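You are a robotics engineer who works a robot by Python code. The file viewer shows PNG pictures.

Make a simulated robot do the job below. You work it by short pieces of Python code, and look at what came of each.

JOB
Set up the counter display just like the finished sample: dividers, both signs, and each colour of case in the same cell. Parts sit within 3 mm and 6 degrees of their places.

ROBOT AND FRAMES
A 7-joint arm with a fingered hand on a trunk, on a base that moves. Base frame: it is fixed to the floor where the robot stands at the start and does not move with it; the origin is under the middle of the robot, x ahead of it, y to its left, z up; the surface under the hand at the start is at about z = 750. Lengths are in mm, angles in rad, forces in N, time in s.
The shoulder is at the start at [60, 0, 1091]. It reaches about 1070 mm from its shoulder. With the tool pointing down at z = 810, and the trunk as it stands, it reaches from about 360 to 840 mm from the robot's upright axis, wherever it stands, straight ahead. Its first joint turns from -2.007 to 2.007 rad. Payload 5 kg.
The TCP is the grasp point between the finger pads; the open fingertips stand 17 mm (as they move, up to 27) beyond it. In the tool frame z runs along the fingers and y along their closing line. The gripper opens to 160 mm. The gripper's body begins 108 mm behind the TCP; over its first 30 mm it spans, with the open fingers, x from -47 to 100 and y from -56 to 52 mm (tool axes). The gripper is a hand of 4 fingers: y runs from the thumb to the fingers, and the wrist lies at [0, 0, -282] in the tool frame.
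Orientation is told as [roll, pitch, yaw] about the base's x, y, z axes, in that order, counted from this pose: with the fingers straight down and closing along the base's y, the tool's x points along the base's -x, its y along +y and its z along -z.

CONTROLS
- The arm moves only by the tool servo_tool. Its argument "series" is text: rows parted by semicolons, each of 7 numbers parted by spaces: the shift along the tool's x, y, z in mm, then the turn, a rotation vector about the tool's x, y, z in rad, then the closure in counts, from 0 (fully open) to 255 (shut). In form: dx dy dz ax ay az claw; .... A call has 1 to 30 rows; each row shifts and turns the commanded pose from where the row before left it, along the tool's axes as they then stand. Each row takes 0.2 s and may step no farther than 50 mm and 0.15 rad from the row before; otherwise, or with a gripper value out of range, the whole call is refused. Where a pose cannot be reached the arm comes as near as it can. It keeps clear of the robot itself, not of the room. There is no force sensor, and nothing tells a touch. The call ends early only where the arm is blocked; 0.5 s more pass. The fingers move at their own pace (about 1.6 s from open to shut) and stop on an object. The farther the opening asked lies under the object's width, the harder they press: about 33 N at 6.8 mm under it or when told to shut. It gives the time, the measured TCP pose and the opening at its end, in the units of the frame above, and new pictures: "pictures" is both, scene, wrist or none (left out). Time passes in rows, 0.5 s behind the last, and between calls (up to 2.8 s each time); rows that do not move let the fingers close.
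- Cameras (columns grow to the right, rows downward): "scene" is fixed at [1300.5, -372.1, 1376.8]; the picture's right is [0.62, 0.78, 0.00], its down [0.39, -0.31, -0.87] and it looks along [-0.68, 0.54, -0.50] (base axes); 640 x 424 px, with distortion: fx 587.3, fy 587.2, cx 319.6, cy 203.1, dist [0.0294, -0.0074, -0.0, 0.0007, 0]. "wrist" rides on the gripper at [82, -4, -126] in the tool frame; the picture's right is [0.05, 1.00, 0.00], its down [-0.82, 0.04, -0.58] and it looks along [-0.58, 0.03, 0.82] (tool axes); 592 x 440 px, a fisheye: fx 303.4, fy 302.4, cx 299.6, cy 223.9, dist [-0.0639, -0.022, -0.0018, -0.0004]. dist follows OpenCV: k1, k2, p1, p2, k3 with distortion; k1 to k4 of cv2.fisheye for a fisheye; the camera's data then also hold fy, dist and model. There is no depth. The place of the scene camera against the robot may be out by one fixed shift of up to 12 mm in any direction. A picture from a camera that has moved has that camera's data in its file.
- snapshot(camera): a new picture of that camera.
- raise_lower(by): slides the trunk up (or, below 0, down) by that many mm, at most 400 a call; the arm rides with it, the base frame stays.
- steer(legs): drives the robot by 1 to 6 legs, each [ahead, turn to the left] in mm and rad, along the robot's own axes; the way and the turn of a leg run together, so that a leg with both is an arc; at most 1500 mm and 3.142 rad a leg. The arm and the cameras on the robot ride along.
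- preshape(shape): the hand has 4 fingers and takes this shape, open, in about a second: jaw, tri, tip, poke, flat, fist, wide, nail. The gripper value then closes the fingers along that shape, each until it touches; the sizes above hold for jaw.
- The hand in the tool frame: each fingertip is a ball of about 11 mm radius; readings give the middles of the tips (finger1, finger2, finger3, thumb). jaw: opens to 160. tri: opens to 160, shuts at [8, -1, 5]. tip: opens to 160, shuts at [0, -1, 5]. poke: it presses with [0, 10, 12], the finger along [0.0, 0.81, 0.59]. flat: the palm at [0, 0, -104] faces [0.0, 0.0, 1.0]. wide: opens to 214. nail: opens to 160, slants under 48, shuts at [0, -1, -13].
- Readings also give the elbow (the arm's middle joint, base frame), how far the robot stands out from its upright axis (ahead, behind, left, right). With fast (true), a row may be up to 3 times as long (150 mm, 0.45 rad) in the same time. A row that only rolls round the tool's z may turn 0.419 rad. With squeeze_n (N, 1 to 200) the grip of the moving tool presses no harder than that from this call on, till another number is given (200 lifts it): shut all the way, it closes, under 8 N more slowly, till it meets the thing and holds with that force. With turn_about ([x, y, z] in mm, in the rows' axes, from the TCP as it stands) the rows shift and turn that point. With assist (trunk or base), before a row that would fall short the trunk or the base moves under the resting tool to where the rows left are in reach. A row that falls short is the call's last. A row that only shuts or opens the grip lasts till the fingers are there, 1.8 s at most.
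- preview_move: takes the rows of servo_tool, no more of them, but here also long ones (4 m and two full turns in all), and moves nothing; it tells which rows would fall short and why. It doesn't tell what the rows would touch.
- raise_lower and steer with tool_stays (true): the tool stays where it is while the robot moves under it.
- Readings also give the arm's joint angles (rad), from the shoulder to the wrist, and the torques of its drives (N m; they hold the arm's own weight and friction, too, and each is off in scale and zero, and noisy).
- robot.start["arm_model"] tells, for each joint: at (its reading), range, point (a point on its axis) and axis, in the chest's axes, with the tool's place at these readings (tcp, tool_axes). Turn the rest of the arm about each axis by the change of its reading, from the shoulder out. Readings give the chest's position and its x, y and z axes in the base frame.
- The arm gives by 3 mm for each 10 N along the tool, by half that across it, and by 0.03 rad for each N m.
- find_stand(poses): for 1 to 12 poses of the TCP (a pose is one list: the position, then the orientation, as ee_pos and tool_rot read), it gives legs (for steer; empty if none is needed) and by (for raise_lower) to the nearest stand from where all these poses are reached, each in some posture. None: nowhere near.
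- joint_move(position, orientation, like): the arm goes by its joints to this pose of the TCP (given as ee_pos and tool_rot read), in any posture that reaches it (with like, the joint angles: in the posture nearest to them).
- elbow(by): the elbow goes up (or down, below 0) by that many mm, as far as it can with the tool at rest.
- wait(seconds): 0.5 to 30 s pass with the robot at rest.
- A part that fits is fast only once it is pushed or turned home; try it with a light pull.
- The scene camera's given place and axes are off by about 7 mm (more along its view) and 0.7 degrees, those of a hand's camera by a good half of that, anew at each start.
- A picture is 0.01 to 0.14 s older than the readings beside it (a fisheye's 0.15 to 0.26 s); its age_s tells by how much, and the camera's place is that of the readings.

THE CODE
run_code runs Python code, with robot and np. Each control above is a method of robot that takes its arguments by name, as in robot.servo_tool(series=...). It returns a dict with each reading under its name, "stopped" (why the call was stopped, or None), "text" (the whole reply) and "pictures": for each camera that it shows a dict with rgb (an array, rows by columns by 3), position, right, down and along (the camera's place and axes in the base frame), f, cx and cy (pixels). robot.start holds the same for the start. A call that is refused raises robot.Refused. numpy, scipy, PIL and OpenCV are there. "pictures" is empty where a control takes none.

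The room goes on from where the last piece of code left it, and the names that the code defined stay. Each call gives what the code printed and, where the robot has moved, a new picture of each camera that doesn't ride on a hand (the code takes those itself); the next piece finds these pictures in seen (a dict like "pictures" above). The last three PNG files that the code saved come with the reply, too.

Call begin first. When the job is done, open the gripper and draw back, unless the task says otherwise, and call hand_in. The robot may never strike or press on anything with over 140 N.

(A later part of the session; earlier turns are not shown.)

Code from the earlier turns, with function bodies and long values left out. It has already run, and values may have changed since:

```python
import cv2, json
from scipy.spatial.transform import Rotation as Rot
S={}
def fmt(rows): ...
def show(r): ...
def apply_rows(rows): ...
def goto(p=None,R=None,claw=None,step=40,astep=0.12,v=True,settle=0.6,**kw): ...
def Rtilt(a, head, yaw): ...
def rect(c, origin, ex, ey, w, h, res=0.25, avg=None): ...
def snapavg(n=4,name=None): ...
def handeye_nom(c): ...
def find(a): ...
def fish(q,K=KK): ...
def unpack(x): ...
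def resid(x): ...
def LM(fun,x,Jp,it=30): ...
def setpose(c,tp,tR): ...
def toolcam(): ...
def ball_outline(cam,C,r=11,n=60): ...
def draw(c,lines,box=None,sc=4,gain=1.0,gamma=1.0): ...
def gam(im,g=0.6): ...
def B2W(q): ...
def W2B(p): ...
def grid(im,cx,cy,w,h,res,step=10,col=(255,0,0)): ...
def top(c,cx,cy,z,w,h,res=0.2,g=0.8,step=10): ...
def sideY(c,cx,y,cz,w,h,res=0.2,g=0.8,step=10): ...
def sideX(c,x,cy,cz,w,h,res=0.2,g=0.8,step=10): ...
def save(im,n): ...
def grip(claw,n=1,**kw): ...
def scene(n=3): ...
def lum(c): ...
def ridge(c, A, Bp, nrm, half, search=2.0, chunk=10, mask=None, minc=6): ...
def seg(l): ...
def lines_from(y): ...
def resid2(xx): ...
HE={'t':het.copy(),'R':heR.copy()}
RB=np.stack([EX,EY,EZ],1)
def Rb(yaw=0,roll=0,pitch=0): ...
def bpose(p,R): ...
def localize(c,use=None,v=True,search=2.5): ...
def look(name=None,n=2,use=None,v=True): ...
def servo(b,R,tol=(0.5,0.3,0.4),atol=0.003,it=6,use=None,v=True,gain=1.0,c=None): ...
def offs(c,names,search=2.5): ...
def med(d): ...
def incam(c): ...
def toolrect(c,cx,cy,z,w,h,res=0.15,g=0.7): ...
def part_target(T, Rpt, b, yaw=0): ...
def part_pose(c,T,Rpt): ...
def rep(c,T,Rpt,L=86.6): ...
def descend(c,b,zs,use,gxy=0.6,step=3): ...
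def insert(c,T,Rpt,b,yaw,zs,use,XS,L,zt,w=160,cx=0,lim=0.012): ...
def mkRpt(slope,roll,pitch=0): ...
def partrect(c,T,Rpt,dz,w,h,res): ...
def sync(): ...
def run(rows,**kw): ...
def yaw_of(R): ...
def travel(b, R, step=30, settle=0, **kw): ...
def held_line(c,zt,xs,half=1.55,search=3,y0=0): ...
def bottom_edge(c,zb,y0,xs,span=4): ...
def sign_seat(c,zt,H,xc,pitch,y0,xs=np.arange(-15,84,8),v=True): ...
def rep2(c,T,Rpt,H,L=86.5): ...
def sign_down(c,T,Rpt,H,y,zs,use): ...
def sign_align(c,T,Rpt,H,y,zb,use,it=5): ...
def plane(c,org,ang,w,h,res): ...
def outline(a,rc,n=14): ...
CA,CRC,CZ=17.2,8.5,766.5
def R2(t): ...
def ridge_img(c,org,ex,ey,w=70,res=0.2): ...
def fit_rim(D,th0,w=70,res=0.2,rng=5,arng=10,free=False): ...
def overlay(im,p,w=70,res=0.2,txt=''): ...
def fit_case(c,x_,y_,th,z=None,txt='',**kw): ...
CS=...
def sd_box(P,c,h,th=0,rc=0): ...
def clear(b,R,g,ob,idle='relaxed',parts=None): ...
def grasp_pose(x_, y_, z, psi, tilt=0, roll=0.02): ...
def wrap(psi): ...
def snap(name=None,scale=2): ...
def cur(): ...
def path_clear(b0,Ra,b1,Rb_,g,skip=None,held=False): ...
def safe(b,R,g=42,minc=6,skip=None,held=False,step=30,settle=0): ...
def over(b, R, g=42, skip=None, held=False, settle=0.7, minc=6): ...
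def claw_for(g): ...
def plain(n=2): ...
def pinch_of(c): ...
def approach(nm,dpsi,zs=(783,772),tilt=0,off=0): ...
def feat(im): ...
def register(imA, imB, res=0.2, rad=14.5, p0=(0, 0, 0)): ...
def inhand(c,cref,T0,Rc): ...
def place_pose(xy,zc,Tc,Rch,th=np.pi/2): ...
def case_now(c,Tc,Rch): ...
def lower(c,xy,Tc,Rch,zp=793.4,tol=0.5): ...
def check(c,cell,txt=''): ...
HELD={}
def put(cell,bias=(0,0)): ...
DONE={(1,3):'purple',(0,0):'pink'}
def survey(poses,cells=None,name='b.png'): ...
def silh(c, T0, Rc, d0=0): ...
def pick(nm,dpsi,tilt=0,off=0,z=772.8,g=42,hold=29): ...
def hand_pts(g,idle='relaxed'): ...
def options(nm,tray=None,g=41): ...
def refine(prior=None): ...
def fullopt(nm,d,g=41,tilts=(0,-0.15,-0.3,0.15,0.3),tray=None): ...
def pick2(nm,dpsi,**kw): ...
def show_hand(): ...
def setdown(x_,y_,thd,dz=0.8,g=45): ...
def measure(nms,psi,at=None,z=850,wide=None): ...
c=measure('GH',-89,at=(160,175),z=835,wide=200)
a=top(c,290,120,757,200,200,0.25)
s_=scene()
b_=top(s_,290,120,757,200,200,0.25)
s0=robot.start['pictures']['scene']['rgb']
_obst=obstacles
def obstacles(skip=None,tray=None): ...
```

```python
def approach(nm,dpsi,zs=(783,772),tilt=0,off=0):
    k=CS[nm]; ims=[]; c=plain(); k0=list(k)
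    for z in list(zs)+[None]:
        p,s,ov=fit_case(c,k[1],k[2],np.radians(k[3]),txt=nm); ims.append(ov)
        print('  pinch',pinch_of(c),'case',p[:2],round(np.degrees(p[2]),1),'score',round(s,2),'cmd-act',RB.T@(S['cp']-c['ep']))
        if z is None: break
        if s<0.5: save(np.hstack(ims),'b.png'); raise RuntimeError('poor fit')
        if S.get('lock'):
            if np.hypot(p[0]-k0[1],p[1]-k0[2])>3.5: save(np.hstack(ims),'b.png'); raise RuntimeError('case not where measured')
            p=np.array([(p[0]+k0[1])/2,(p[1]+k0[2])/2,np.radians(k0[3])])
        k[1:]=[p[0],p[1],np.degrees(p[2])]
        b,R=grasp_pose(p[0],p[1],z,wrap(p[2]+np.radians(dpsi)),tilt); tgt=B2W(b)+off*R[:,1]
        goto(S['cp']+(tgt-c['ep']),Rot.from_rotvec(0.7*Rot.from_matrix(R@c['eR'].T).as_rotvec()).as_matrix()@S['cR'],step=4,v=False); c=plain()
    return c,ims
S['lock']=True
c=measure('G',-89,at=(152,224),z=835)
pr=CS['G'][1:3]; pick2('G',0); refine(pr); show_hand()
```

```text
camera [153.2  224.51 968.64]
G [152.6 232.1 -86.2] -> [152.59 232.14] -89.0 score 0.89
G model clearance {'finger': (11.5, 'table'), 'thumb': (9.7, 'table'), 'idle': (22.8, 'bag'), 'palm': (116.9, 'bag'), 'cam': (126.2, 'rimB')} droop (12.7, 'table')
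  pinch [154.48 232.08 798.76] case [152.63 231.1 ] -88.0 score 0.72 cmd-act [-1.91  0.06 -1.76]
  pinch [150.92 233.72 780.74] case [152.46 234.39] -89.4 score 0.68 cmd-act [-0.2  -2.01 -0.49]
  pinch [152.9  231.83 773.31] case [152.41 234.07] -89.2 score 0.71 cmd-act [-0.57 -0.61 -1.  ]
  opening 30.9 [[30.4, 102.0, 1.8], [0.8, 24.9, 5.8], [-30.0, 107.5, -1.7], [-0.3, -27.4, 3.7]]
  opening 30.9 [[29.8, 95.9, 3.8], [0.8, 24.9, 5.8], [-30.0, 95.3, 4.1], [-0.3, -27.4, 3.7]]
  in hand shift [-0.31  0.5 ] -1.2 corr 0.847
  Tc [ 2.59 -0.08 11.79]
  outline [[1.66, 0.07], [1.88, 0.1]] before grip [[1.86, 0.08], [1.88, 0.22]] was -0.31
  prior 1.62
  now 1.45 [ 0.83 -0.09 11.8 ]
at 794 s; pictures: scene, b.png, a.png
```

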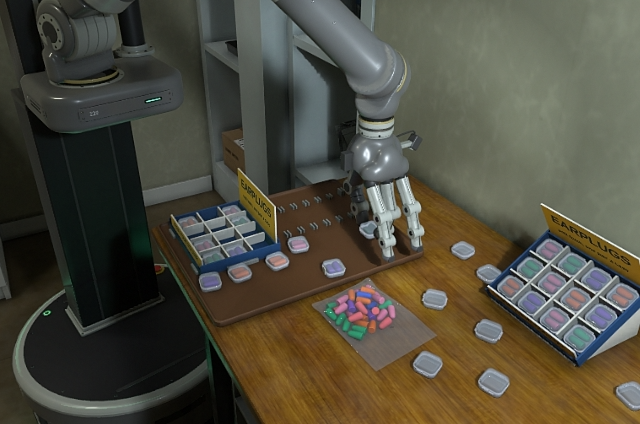

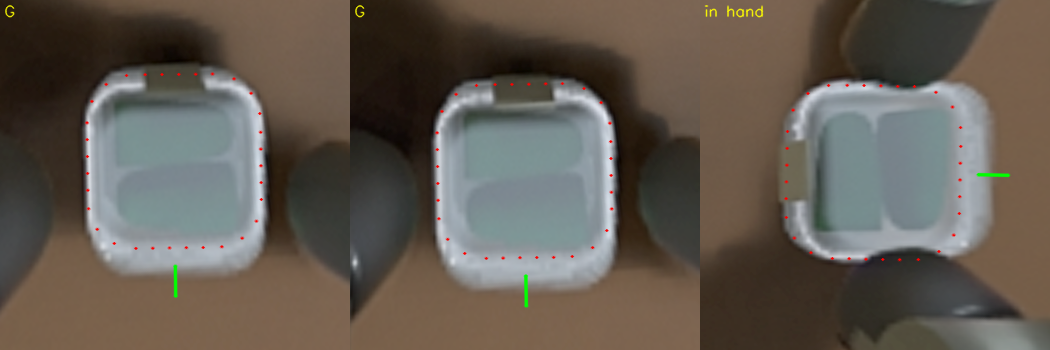

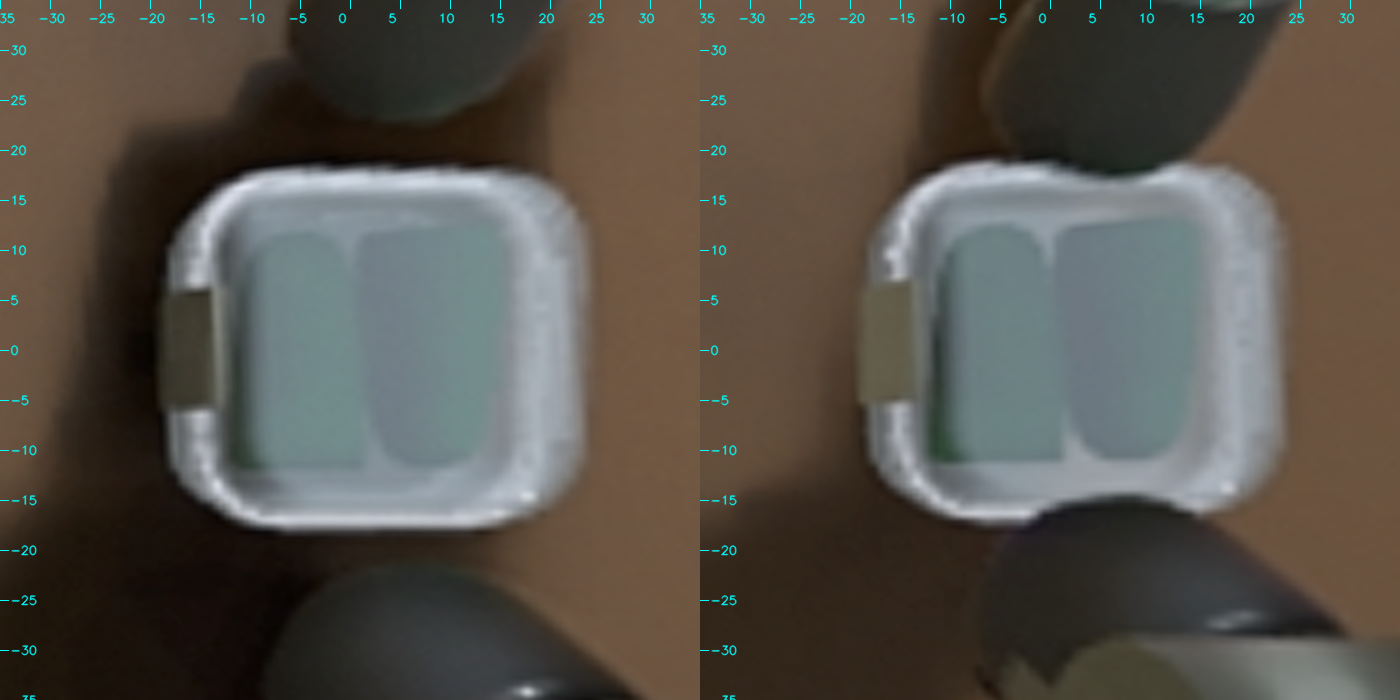

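```python
put((1,0)); DONE[1,0]='green'
```

```text
place clearance {'finger': (2.0, 'wx-90'), 'thumb': (1.1, 'wx-45'), 'idle': (32.9, 'table'), 'palm': (56.7, 'BS'), 'cam': (118.2, 'FS')} (54.0, 'table')
loc [-68.56   1.05 814.59] ang mrad [   7.5   24.2 1594. ] sig [0.09 0.08 0.13] mad 0.27 {'left': 8, 'right': 9, 'LF': 20, 'LB': 10, 'SL': 11, 'SM': 10, 'SR': 13, 'BS': 11, 'FS': 20} d [-0.14 -0.42 -0.22]
  in hand shift [-0.86  0.47] -1.4 corr 0.834
  before release: case [-67.64   0.38 786.86] 89.8 pinch z 793.7 cmd-act [ 0.86 -0.38 -1.05] sig [0.08 0.07 0.11]
  landed (1, 0) off [-0.01  0.21] turn 1.8 score 0.8
  signs {'BS': -0.1, 'FS': 0.05} q7 -2.433
at 811 s; pictures: scene, b.png, a.png
```

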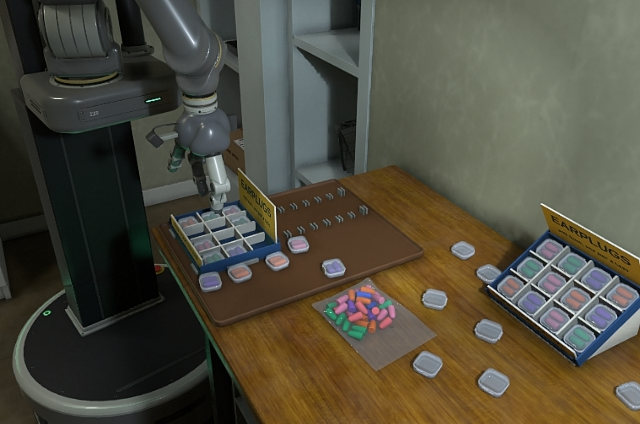

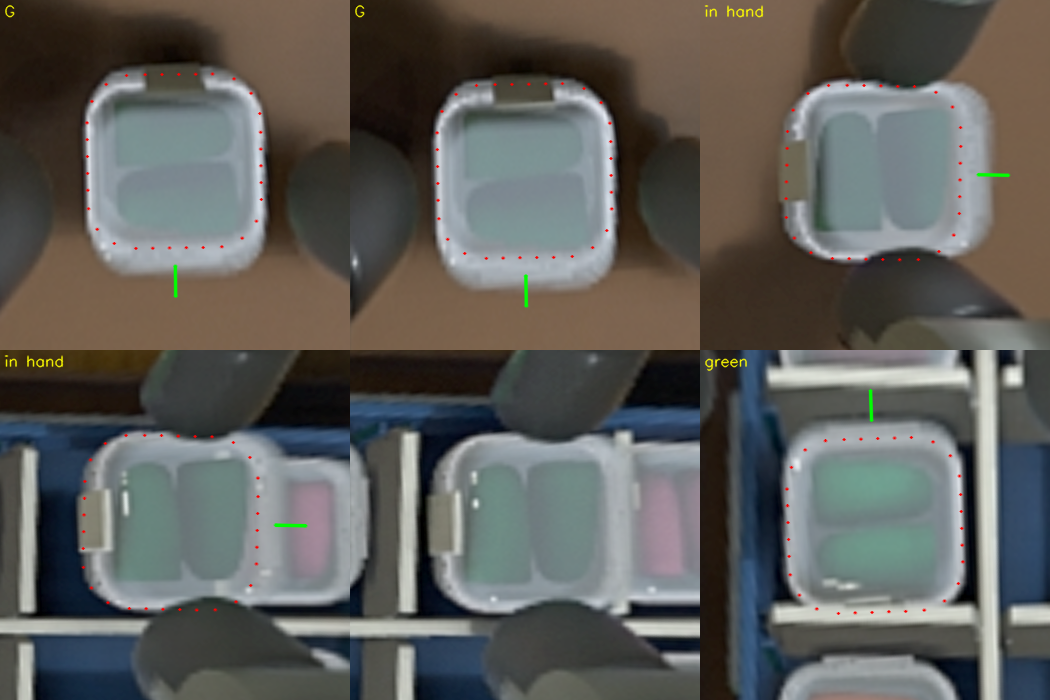

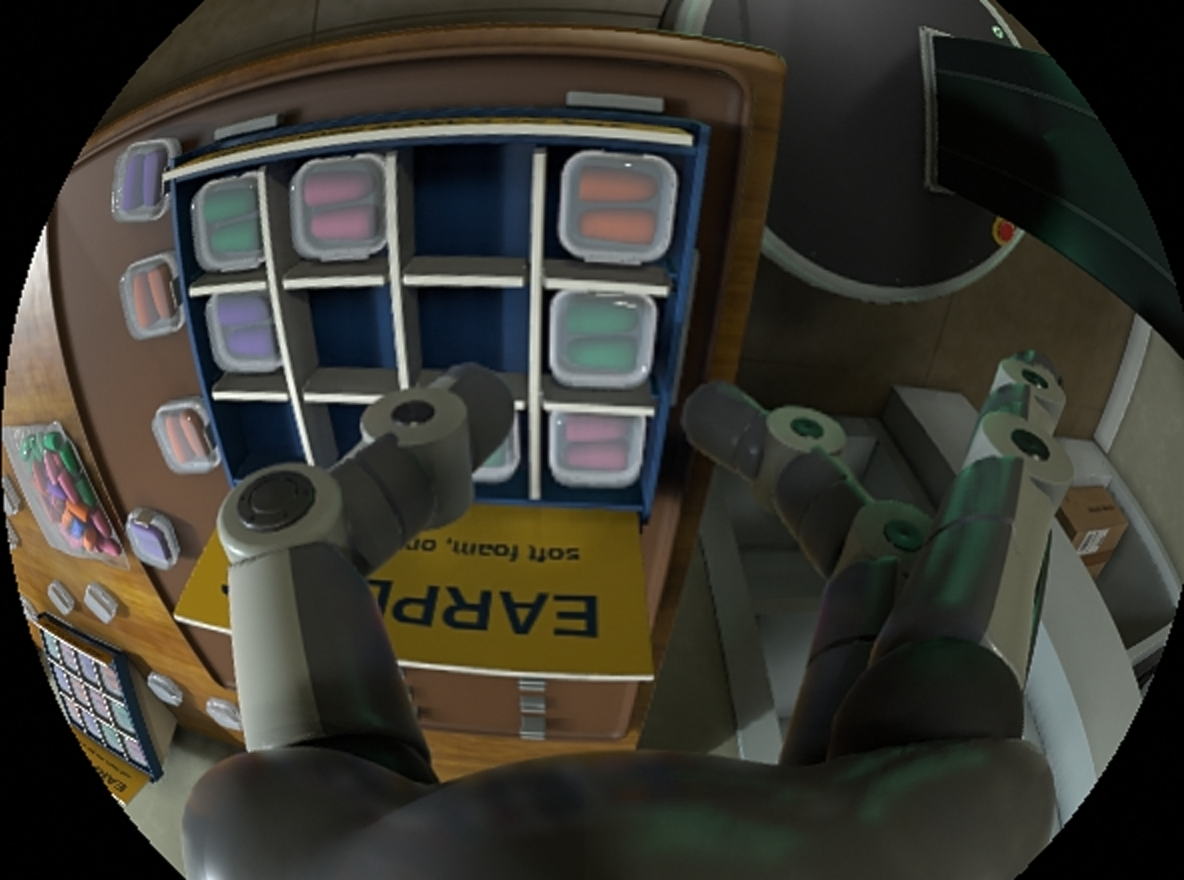

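```python
options('H'); pick2('H',-90,g=44,hold=30,tilt=0.12); show_hand()
```

```text
H purple +90 81 fin (11.9, 'table') th (-2.0, 'rimR') idle (16.1, 'F') droop (-10.9, 'F')
H purple -90 -99 fin (-2.1, 'bag') th (10.1, 'table') idle (3.7, 'bag') droop (-17.4, 'bag')
H purple tabA -189 fin (12.0, 'table') th (10.1, 'table') idle (15.4, 'C') droop (-7.4, 'A')
H purple tabB -9 fin (12.0, 'table') th (10.1, 'table') idle (25.2, 'rimR') droop (4.5, 'rimR')
H model clearance {'finger': (11.6, 'table'), 'thumb': (9.7, 'table'), 'idle': (27.0, 'rimR'), 'palm': (50.6, 'BS'), 'cam': (58.4, 'BS')} droop (6.8, 'rimR')
  pinch [187.04 135.18 797.66] case [187.32 133.67] 81.1 score 0.63 cmd-act [ 0.46 -2.6  -0.67]
  pinch [187.94 131.61 780.75] case [186.82 133.52] 78.2 score 0.63 cmd-act [-0.07 -1.09  0.58]
  pinch [187.35 131.91 773.71] case [187.8  132.83] 78.0 score 0.64 cmd-act [-0.25  0.08 -0.33]
  opening 31.7 [[30.1, 103.9, 0.0], [0.7, 25.8, 5.8], [-30.1, 105.8, -1.0], [0.4, -27.9, 3.7]]
  opening 29.8 [[30.4, 118.2, -9.6], [0.2, 25.9, 5.7], [-29.4, 119.0, -10.5], [-0.4, -27.2, 4.7]]
  in hand shift [0.5  1.74] 0.3 corr 0.953
  Tc [ 2.3   1.31 12.02]
at 827 s; pictures: scene, b.png, a.png
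```

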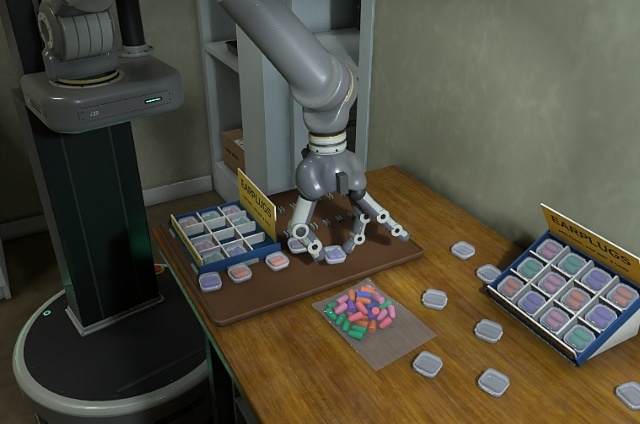

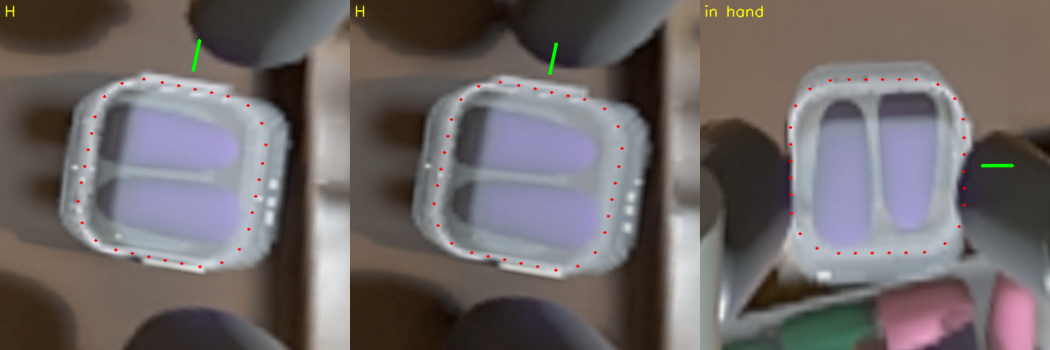

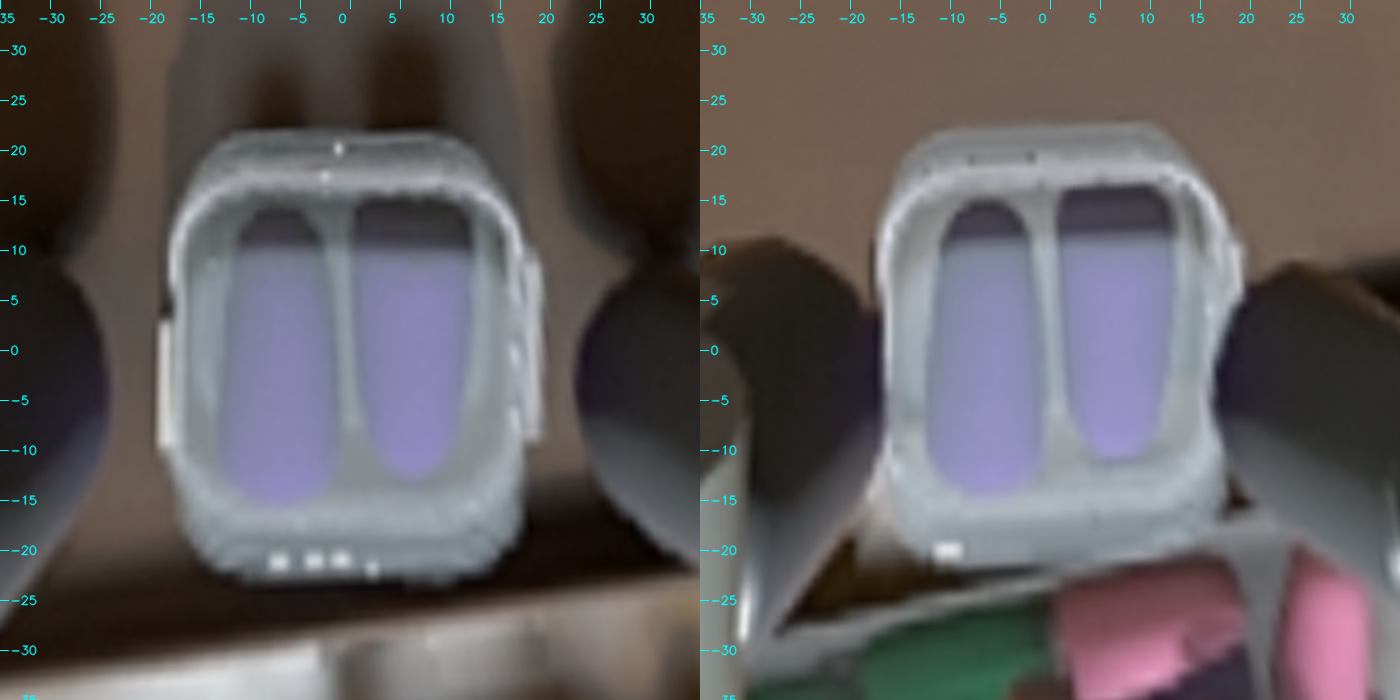

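```python
r=grip(claw_for(26),squeeze_n=6); print(r['opening'],r['fingertips'])
c=plain(2); HELD['Tc'],HELD['Rch'],s,ov=inhand(c,HELD['cref'],HELD['T0'],HELD['Rc']); HELD['ims'].append(ov)
if r['opening']>27.5 and s>0.7: setdown(162,232,-90)
```

```text
28.8 [[30.1, 107.0, -2.0], [0.0, 24.0, 6.4], [-30.4, 108.5, -1.5], [-0.4, -27.2, 4.7]]
  in hand shift [-0.1  1.6] -0.2 corr 0.943
setdown clearance {'finger': (13.5, 'table'), 'thumb': (11.2, 'table'), 'idle': (24.0, 'F'), 'palm': (107.7, 'bag'), 'cam': (116.0, 'bag')} (11.2, 'table')
  case (array([161.55, 232.2 , 768.86]), np.float64(-89.99272082281351), array([ 0., -0.])) pinch [160.28 233.05 776.07]
  lies at [160.93 232.73] -91.6 score 0.68
at 844 s; pictures: scene, b.png
```

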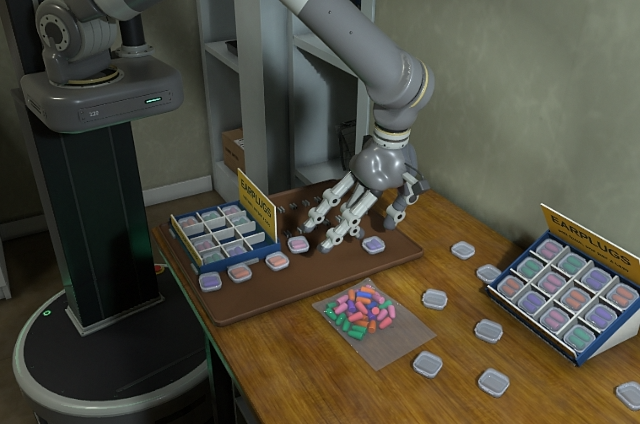

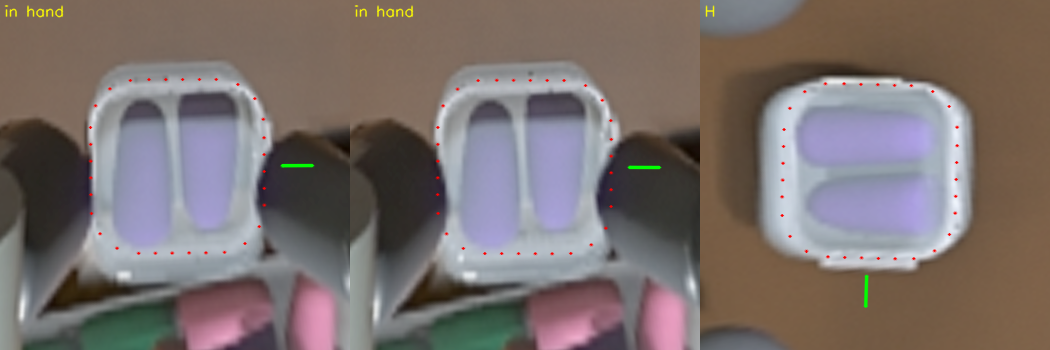

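```python
c=measure('H',-90,at=(161,224),z=835)
pr=CS['H'][1:3]; pick2('H',0); refine(pr); show_hand()
```

```text
camera [160.3  225.8  968.78]
H [160.9 232.7 -91.6] -> [161.47 235.28] -91.2 score 0.89
H model clearance {'finger': (11.5, 'table'), 'thumb': (9.7, 'table'), 'idle': (20.6, 'bag'), 'palm': (114.7, 'bag'), 'cam': (126.1, 'rimB')} droop (12.7, 'table')
  pinch [160.93 237.68 796.81] case [161.79 235.15] -89.6 score 0.66 cmd-act [ 0.52 -2.39  0.19]
  pinch [162.27 233.26 783.28] case [161.58 235.89] -92.1 score 0.68 cmd-act [-0.14 -0.44 -1.1 ]
  pinch [160.26 235.79 772.51] case [160.88 236.35] -92.1 score 0.68 cmd-act [ 1.15 -0.62 -0.81]
  opening 31.5 [[29.9, 107.8, -1.2], [0.2, 25.2, 6.5], [-30.1, 100.5, 2.2], [-0.2, -28.1, 4.1]]
  opening 31.5 [[30.7, 102.8, 2.6], [0.2, 26.5, 5.6], [-29.8, 94.9, 5.5], [-0.2, -28.1, 4.1]]
  in hand shift [-0.11 -0.52] -1.3 corr 0.911
  Tc [ 0.65 -0.06 11.02]
  outline [[1.83, 0.06], [1.7, 0.07]] before grip [[1.83, 0.06], [1.5, 0.22]] was -0.11
  prior 0.94
  now 1.21 [-0.67 -0.06 11.01]
at 864 s; pictures: scene, b.png, a.png
```

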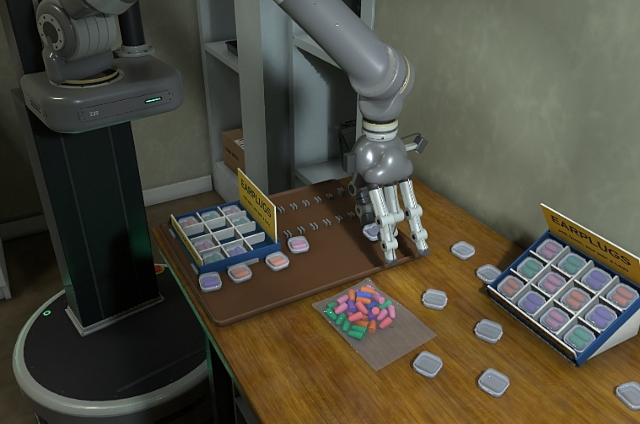

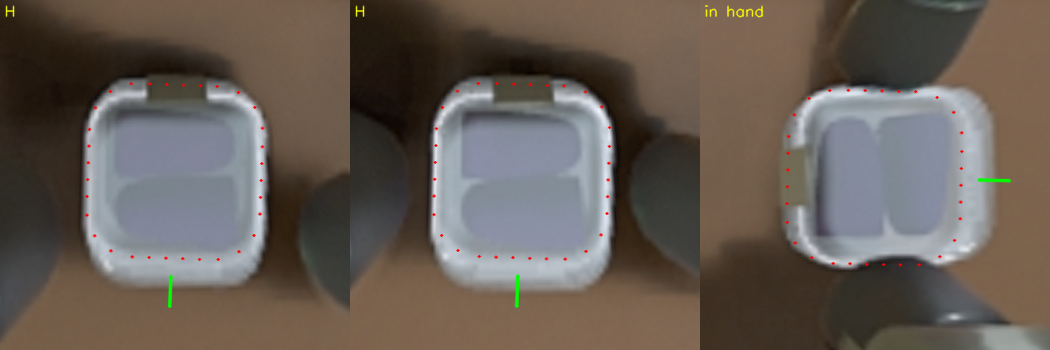

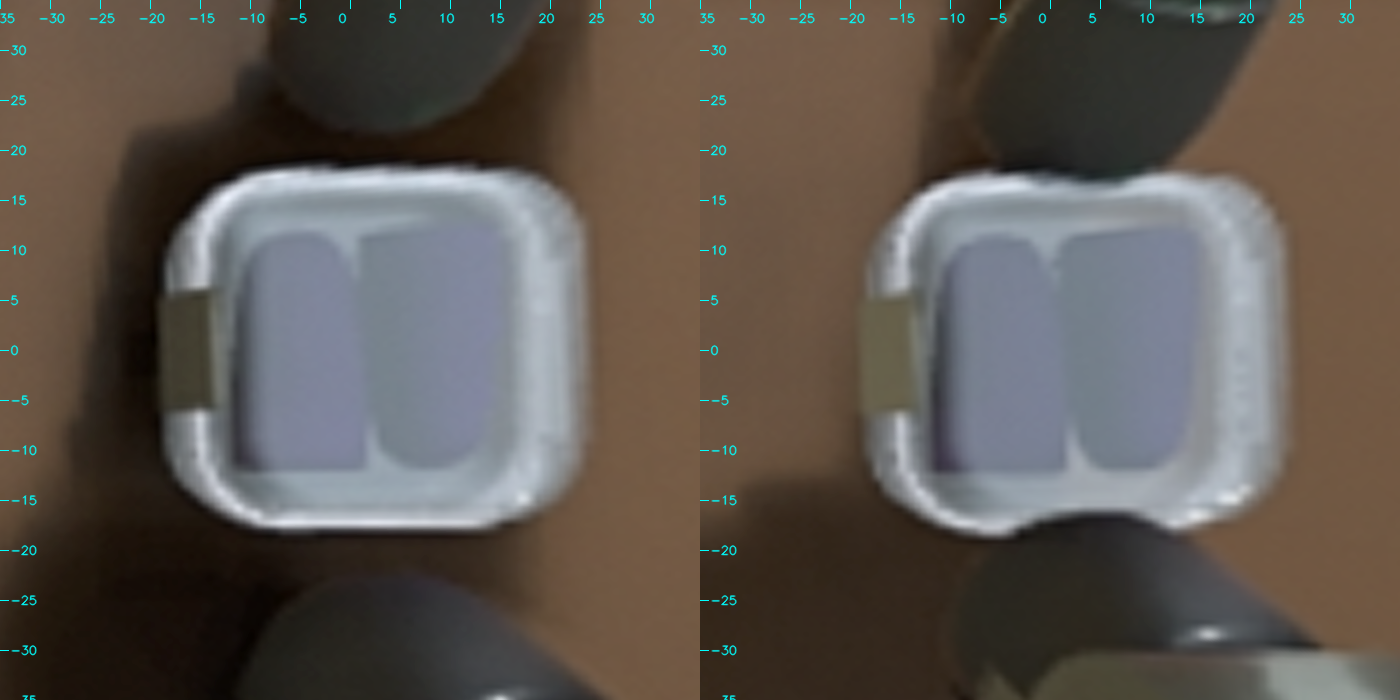

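```python
put((2,1)); DONE[2,1]='purple'; options('F')
```

```text
place clearance {'finger': (1.4, 'wx-45'), 'thumb': (0.2, 'wx0'), 'idle': (17.1, 'wx-90'), 'palm': (86.0, 'BS'), 'cam': (122.5, 'FS')} (52.3, 'FS')
loc [-21.92 -39.25 818.3 ] ang mrad [  -2.9   34.3 1587.6] sig [0.11 0.08 0.15] mad 0.24 {'left': 4, 'right': 8, 'backin': 5, 'frontin': 10, 'LF': 4, 'LB': 9, 'SL': 8, 'SM': 12, 'SR': 8, 'BS': 11, 'FS': 20} d [ 0.61 -0.17 -0.32]
  in hand shift [-0.45 -0.76] -3.3 corr 0.91
  before release: case [-22.73 -44.77 787.71] 89.6 pinch z 793.7 cmd-act [ 0.77  0.42 -1.01] sig [0.12 0.13 0.22]
  landed (2, 1) off [-0.1  -0.59] turn 1.6 score 0.72
  signs {'BS': 0.0, 'FS': 0.05} q7 -2.588
F pink tabA 80 fin (3.7, 'hold') th (10.1, 'table') idle (9.5, 'BS') droop (6.9, 'BS')
F pink tabB -100 fin (12.0, 'table') th (0.7, 'hold') idle (11.4, 'bag') droop (13.1, 'table')
at 885 s; pictures: scene, b.png, a.png
```

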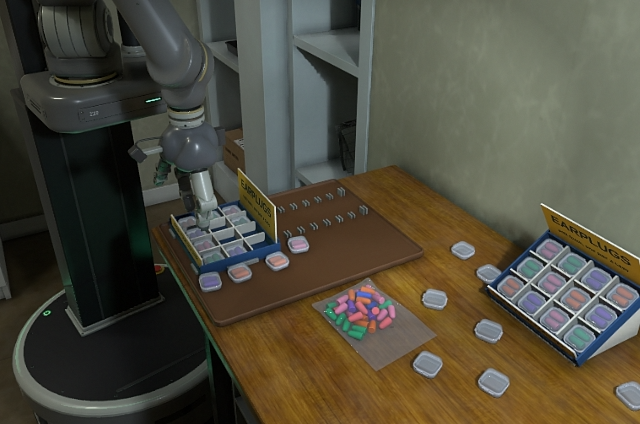

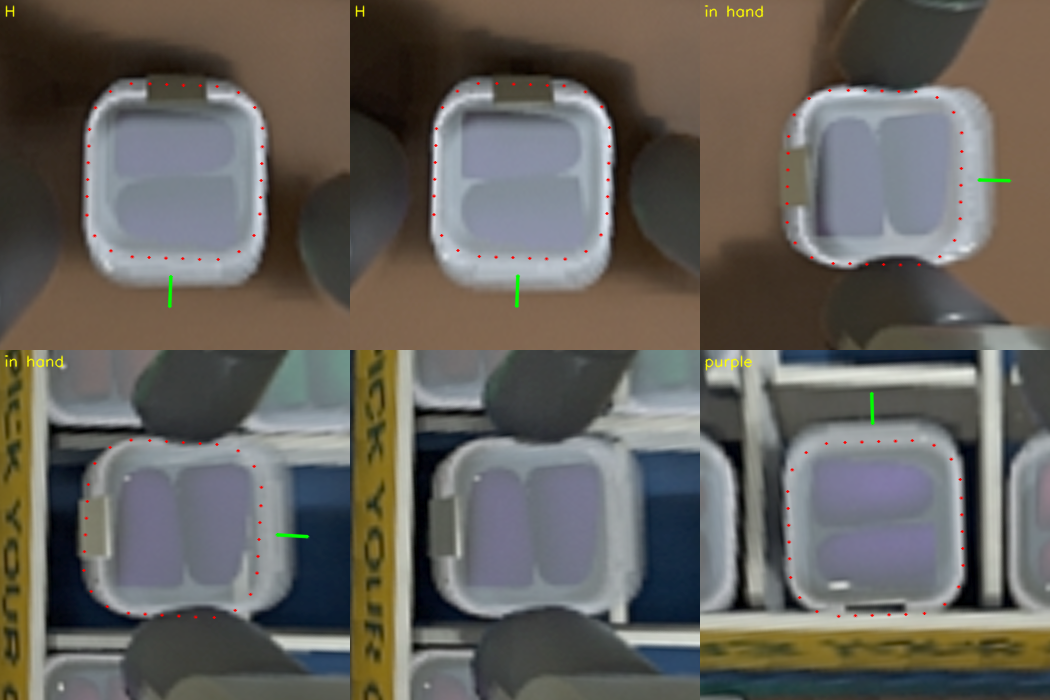

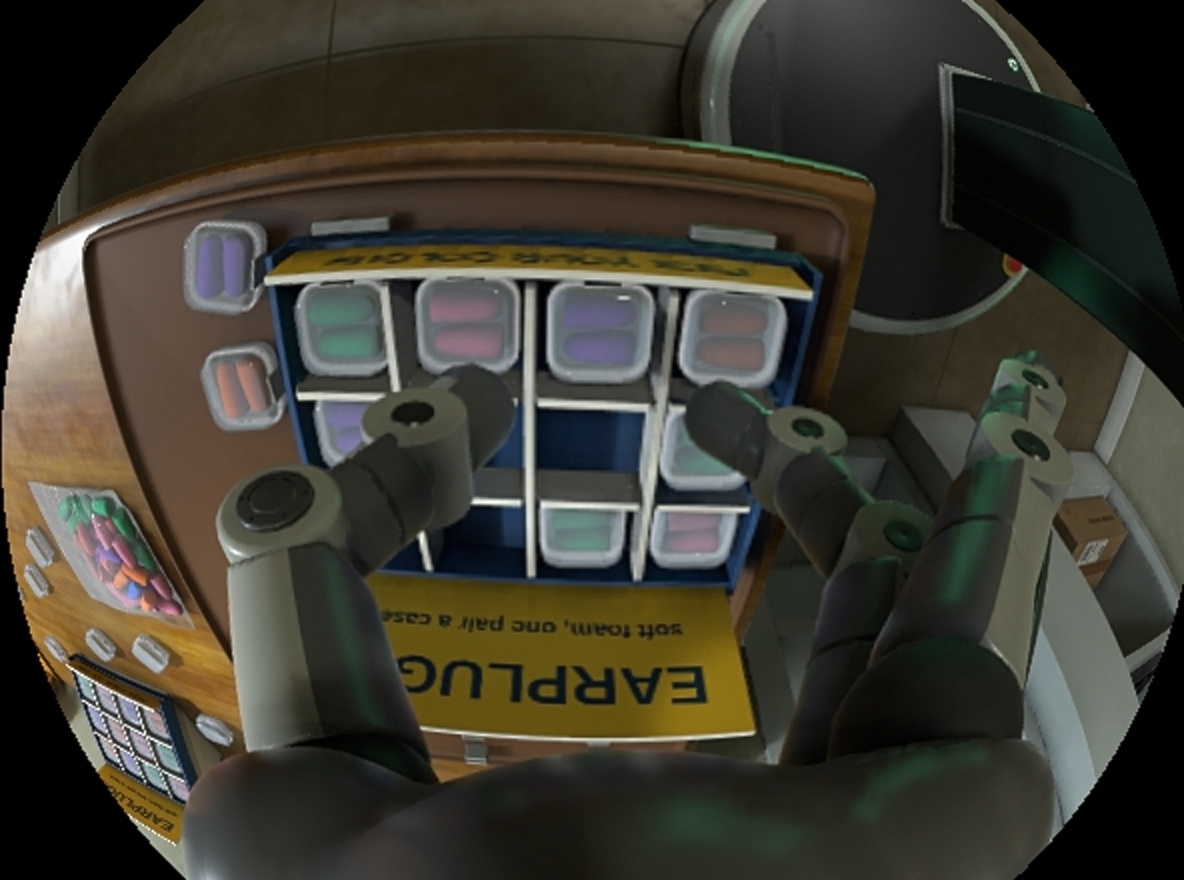

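```python
c=measure('FA',-100,at=(100,105),z=880,wide=200)
fullopt('F',-90,42,(0,0.15,0.3))
```

```text
camera [ 101.29  104.83 1013.66]
F [ 93.4 112.  -10.2] -> [ 93.29 112.44] -9.9 score 0.89
A [121.3  55.3   6.8] -> [121.74  55.59] 6.7 score 0.9
F -90 0 -100 {'finger': (11.9, 'table'), 'thumb': (1.2, 'hold'), 'idle': (11.4, 'bag'), 'palm': (27.8, 'BS'), 'cam': (95.7, 'BS')} (13.1, 'table')
F -90 0.15 -100 {'finger': (11.9, 'table'), 'thumb': (1.2, 'hold'), 'idle': (7.9, 'bag'), 'palm': (38.1, 'BS'), 'cam': (109.5, 'BS')} (8.6, 'table')
F -90 0.3 -100 {'finger': (11.9, 'table'), 'thumb': (1.2, 'hold'), 'idle': (5.2, 'bag'), 'palm': (50.4, 'BS'), 'cam': (107.2, 'table')} (4.2, 'table')
at 894 s; pictures: scene, b.png, a.png
```

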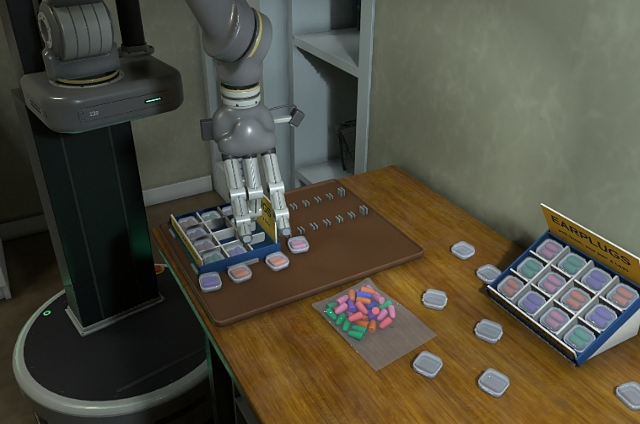

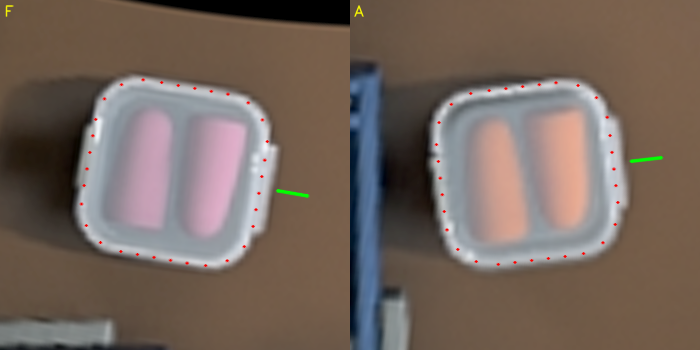

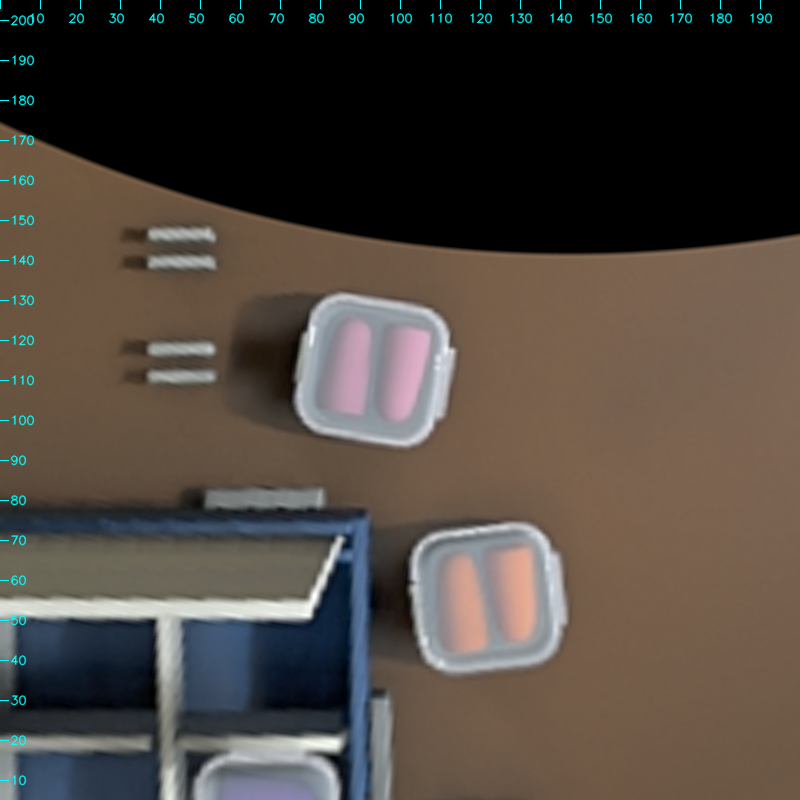

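```python
pick2('F',-90,g=42,hold=28,off=0.8,z=773.3); show_hand()
```

```text
F model clearance {'finger': (12.1, 'table'), 'thumb': (1.8, 'hold'), 'idle': (10.9, 'bag'), 'palm': (27.9, 'BS'), 'cam': (95.7, 'BS')} droop (13.2, 'table')
  pinch [ 94.53 113.75 796.72] case [ 93.86 112.48] -10.3 score 0.78 cmd-act [-1.29 -1.32  0.28]
  pinch [ 94.01 110.78 781.83] case [ 93.74 112.15] -7.7 score 0.77 cmd-act [-0.92  0.22  0.47]
  pinch [ 92.95 113.31 774.86] case [ 92.83 112.04] -10.5 score 0.77 cmd-act [ 0.45 -0.93 -1.08]
  pinch z 773.8787906764277
  opening 31.5 [[30.3, 107.3, -2.0], [-0.3, 24.8, 5.9], [-30.2, 112.7, -5.5], [-0.2, -29.3, 4.6]]
  opening 29.6 [[29.4, 103.8, 0.5], [-0.1, 23.6, 5.8], [-30.2, 112.7, -5.5], [0.1, -27.4, 4.3]]
  in hand shift [2.44 1.73] 11.3 corr 0.43
  Tc [ 0.41  2.1  12.43]
  low match; using pre-grip pose
at 907 s; pictures: scene, b.png, a.png
```

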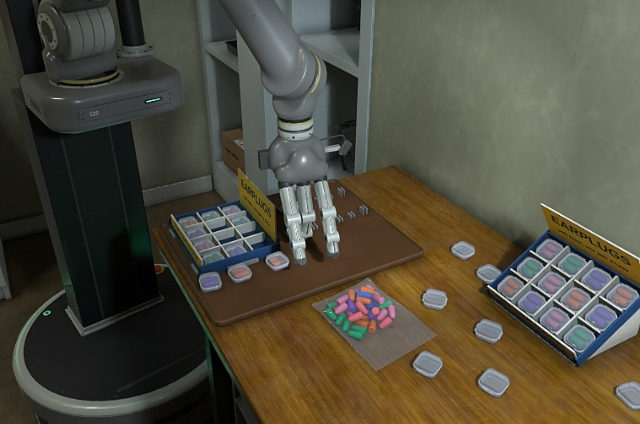

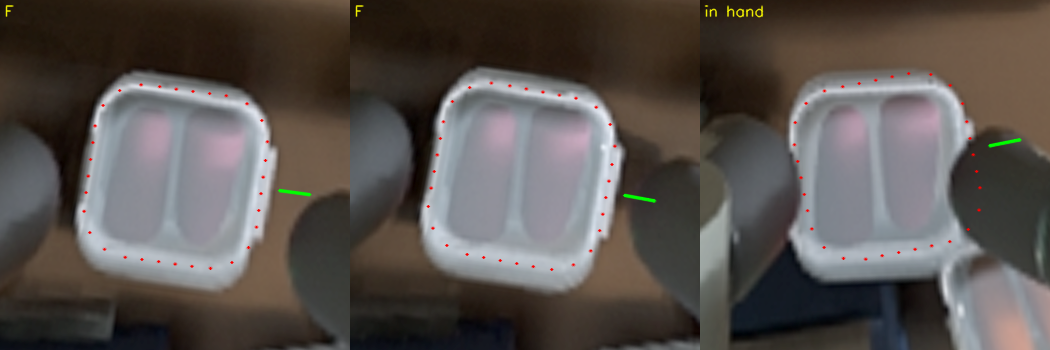

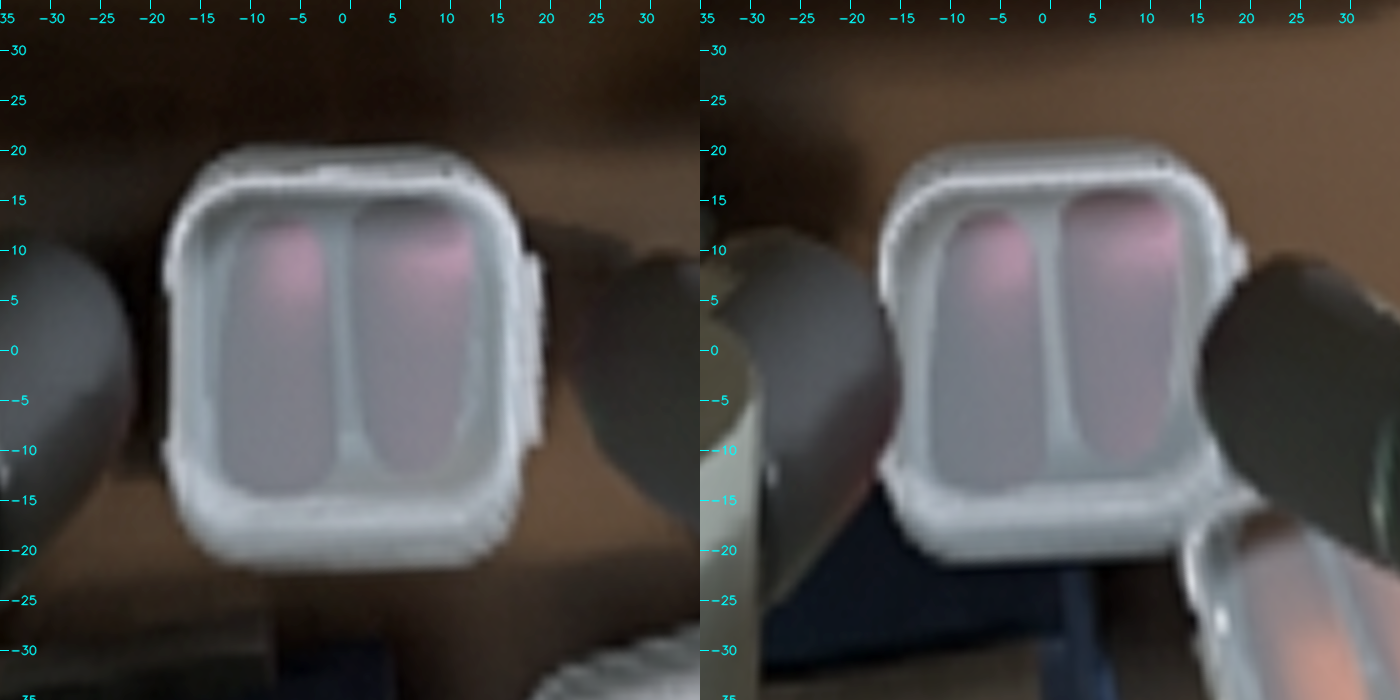

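```python
b0,Ra=cur()
safe([b0[0]+5,b0[1]+25,b0[2]+8],Ra,31,2,None,True,step=8)
b,R=place_pose([152,230],CZ+30,HELD['Tc'],HELD['Rch'],np.radians(-90))
safe([125,190,b0[2]+12],Rb(np.radians(-150)),31,5,None,True,step=10)
safe(b,R,31,5,None,True,step=10,settle=0.5); print(S['r']['opening'])
setdown(152,230,-90,dz=1.5)
```

```text
29.5
setdown clearance {'finger': (14.2, 'table'), 'thumb': (12.2, 'table'), 'idle': (28.1, 'A'), 'palm': (118.8, 'bag'), 'cam': (126.2, 'bag')} (15.3, 'table')
  case (array([152.66, 229.33, 768.49]), np.float64(-89.94695414438529), array([ 0., -0.])) pinch [153.98 229.13 775.86]
  lies at [152.2 229.2] -92.0 score 0.74
at 921 s; pictures: scene, b.png
```

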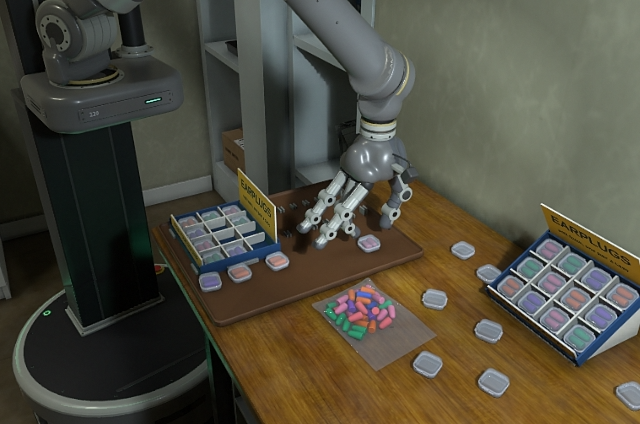

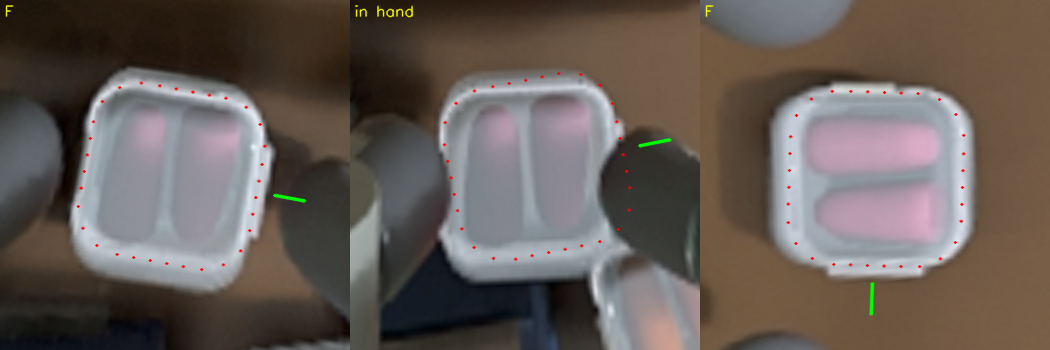

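```python
c=measure('F',-91,at=(152,222),z=835)
pr=CS['F'][1:3]; pick2('F',0,z=772.5); refine(pr); show_hand()
```

```text
camera [152.09 220.57 970.79]
F [152.2 229.2 -92. ] -> [152.44 229.83] -89.3 score 0.88
F model clearance {'finger': (11.2, 'table'), 'thumb': (9.4, 'table'), 'idle': (20.1, 'bag'), 'palm': (116.1, 'bag'), 'cam': (126.0, 'rimB')} droop (12.4, 'table')
  pinch [152.1  229.52 797.59] case [152.48 229.89] -89.8 score 0.67 cmd-act [ 0.32  0.3  -0.59]
  pinch [153.48 229.65 781.81] case [153.38 230.43] -91.5 score 0.69 cmd-act [-0.7   0.52 -0.41]
  pinch [153.15 230.28 772.55] case [153.64 231.26] -90.7 score 0.69 cmd-act [-0.93  0.39 -0.46]
  opening 32.1 [[30.0, 108.3, -1.6], [0.3, 24.3, 5.8], [-29.7, 101.4, 2.7], [0.3, -28.8, 4.0]]
  opening 32.3 [[30.5, 105.8, -0.4], [0.3, 24.3, 5.8], [-29.9, 100.0, 2.9], [1.1, -28.5, 4.5]]
  in hand shift [ 0.21 -0.85] 0.1 corr 0.716
  Tc [ 0.75 -0.48 11.05]
  outline [[2.04, 0.07], [2.09, 0.1]] before grip [[1.84, 0.06], [1.69, 0.19]] was 0.21
  prior 1.63
  now 1.69 [-0.73 -0.48 11.04]
at 941 s; pictures: scene, b.png, a.png
```

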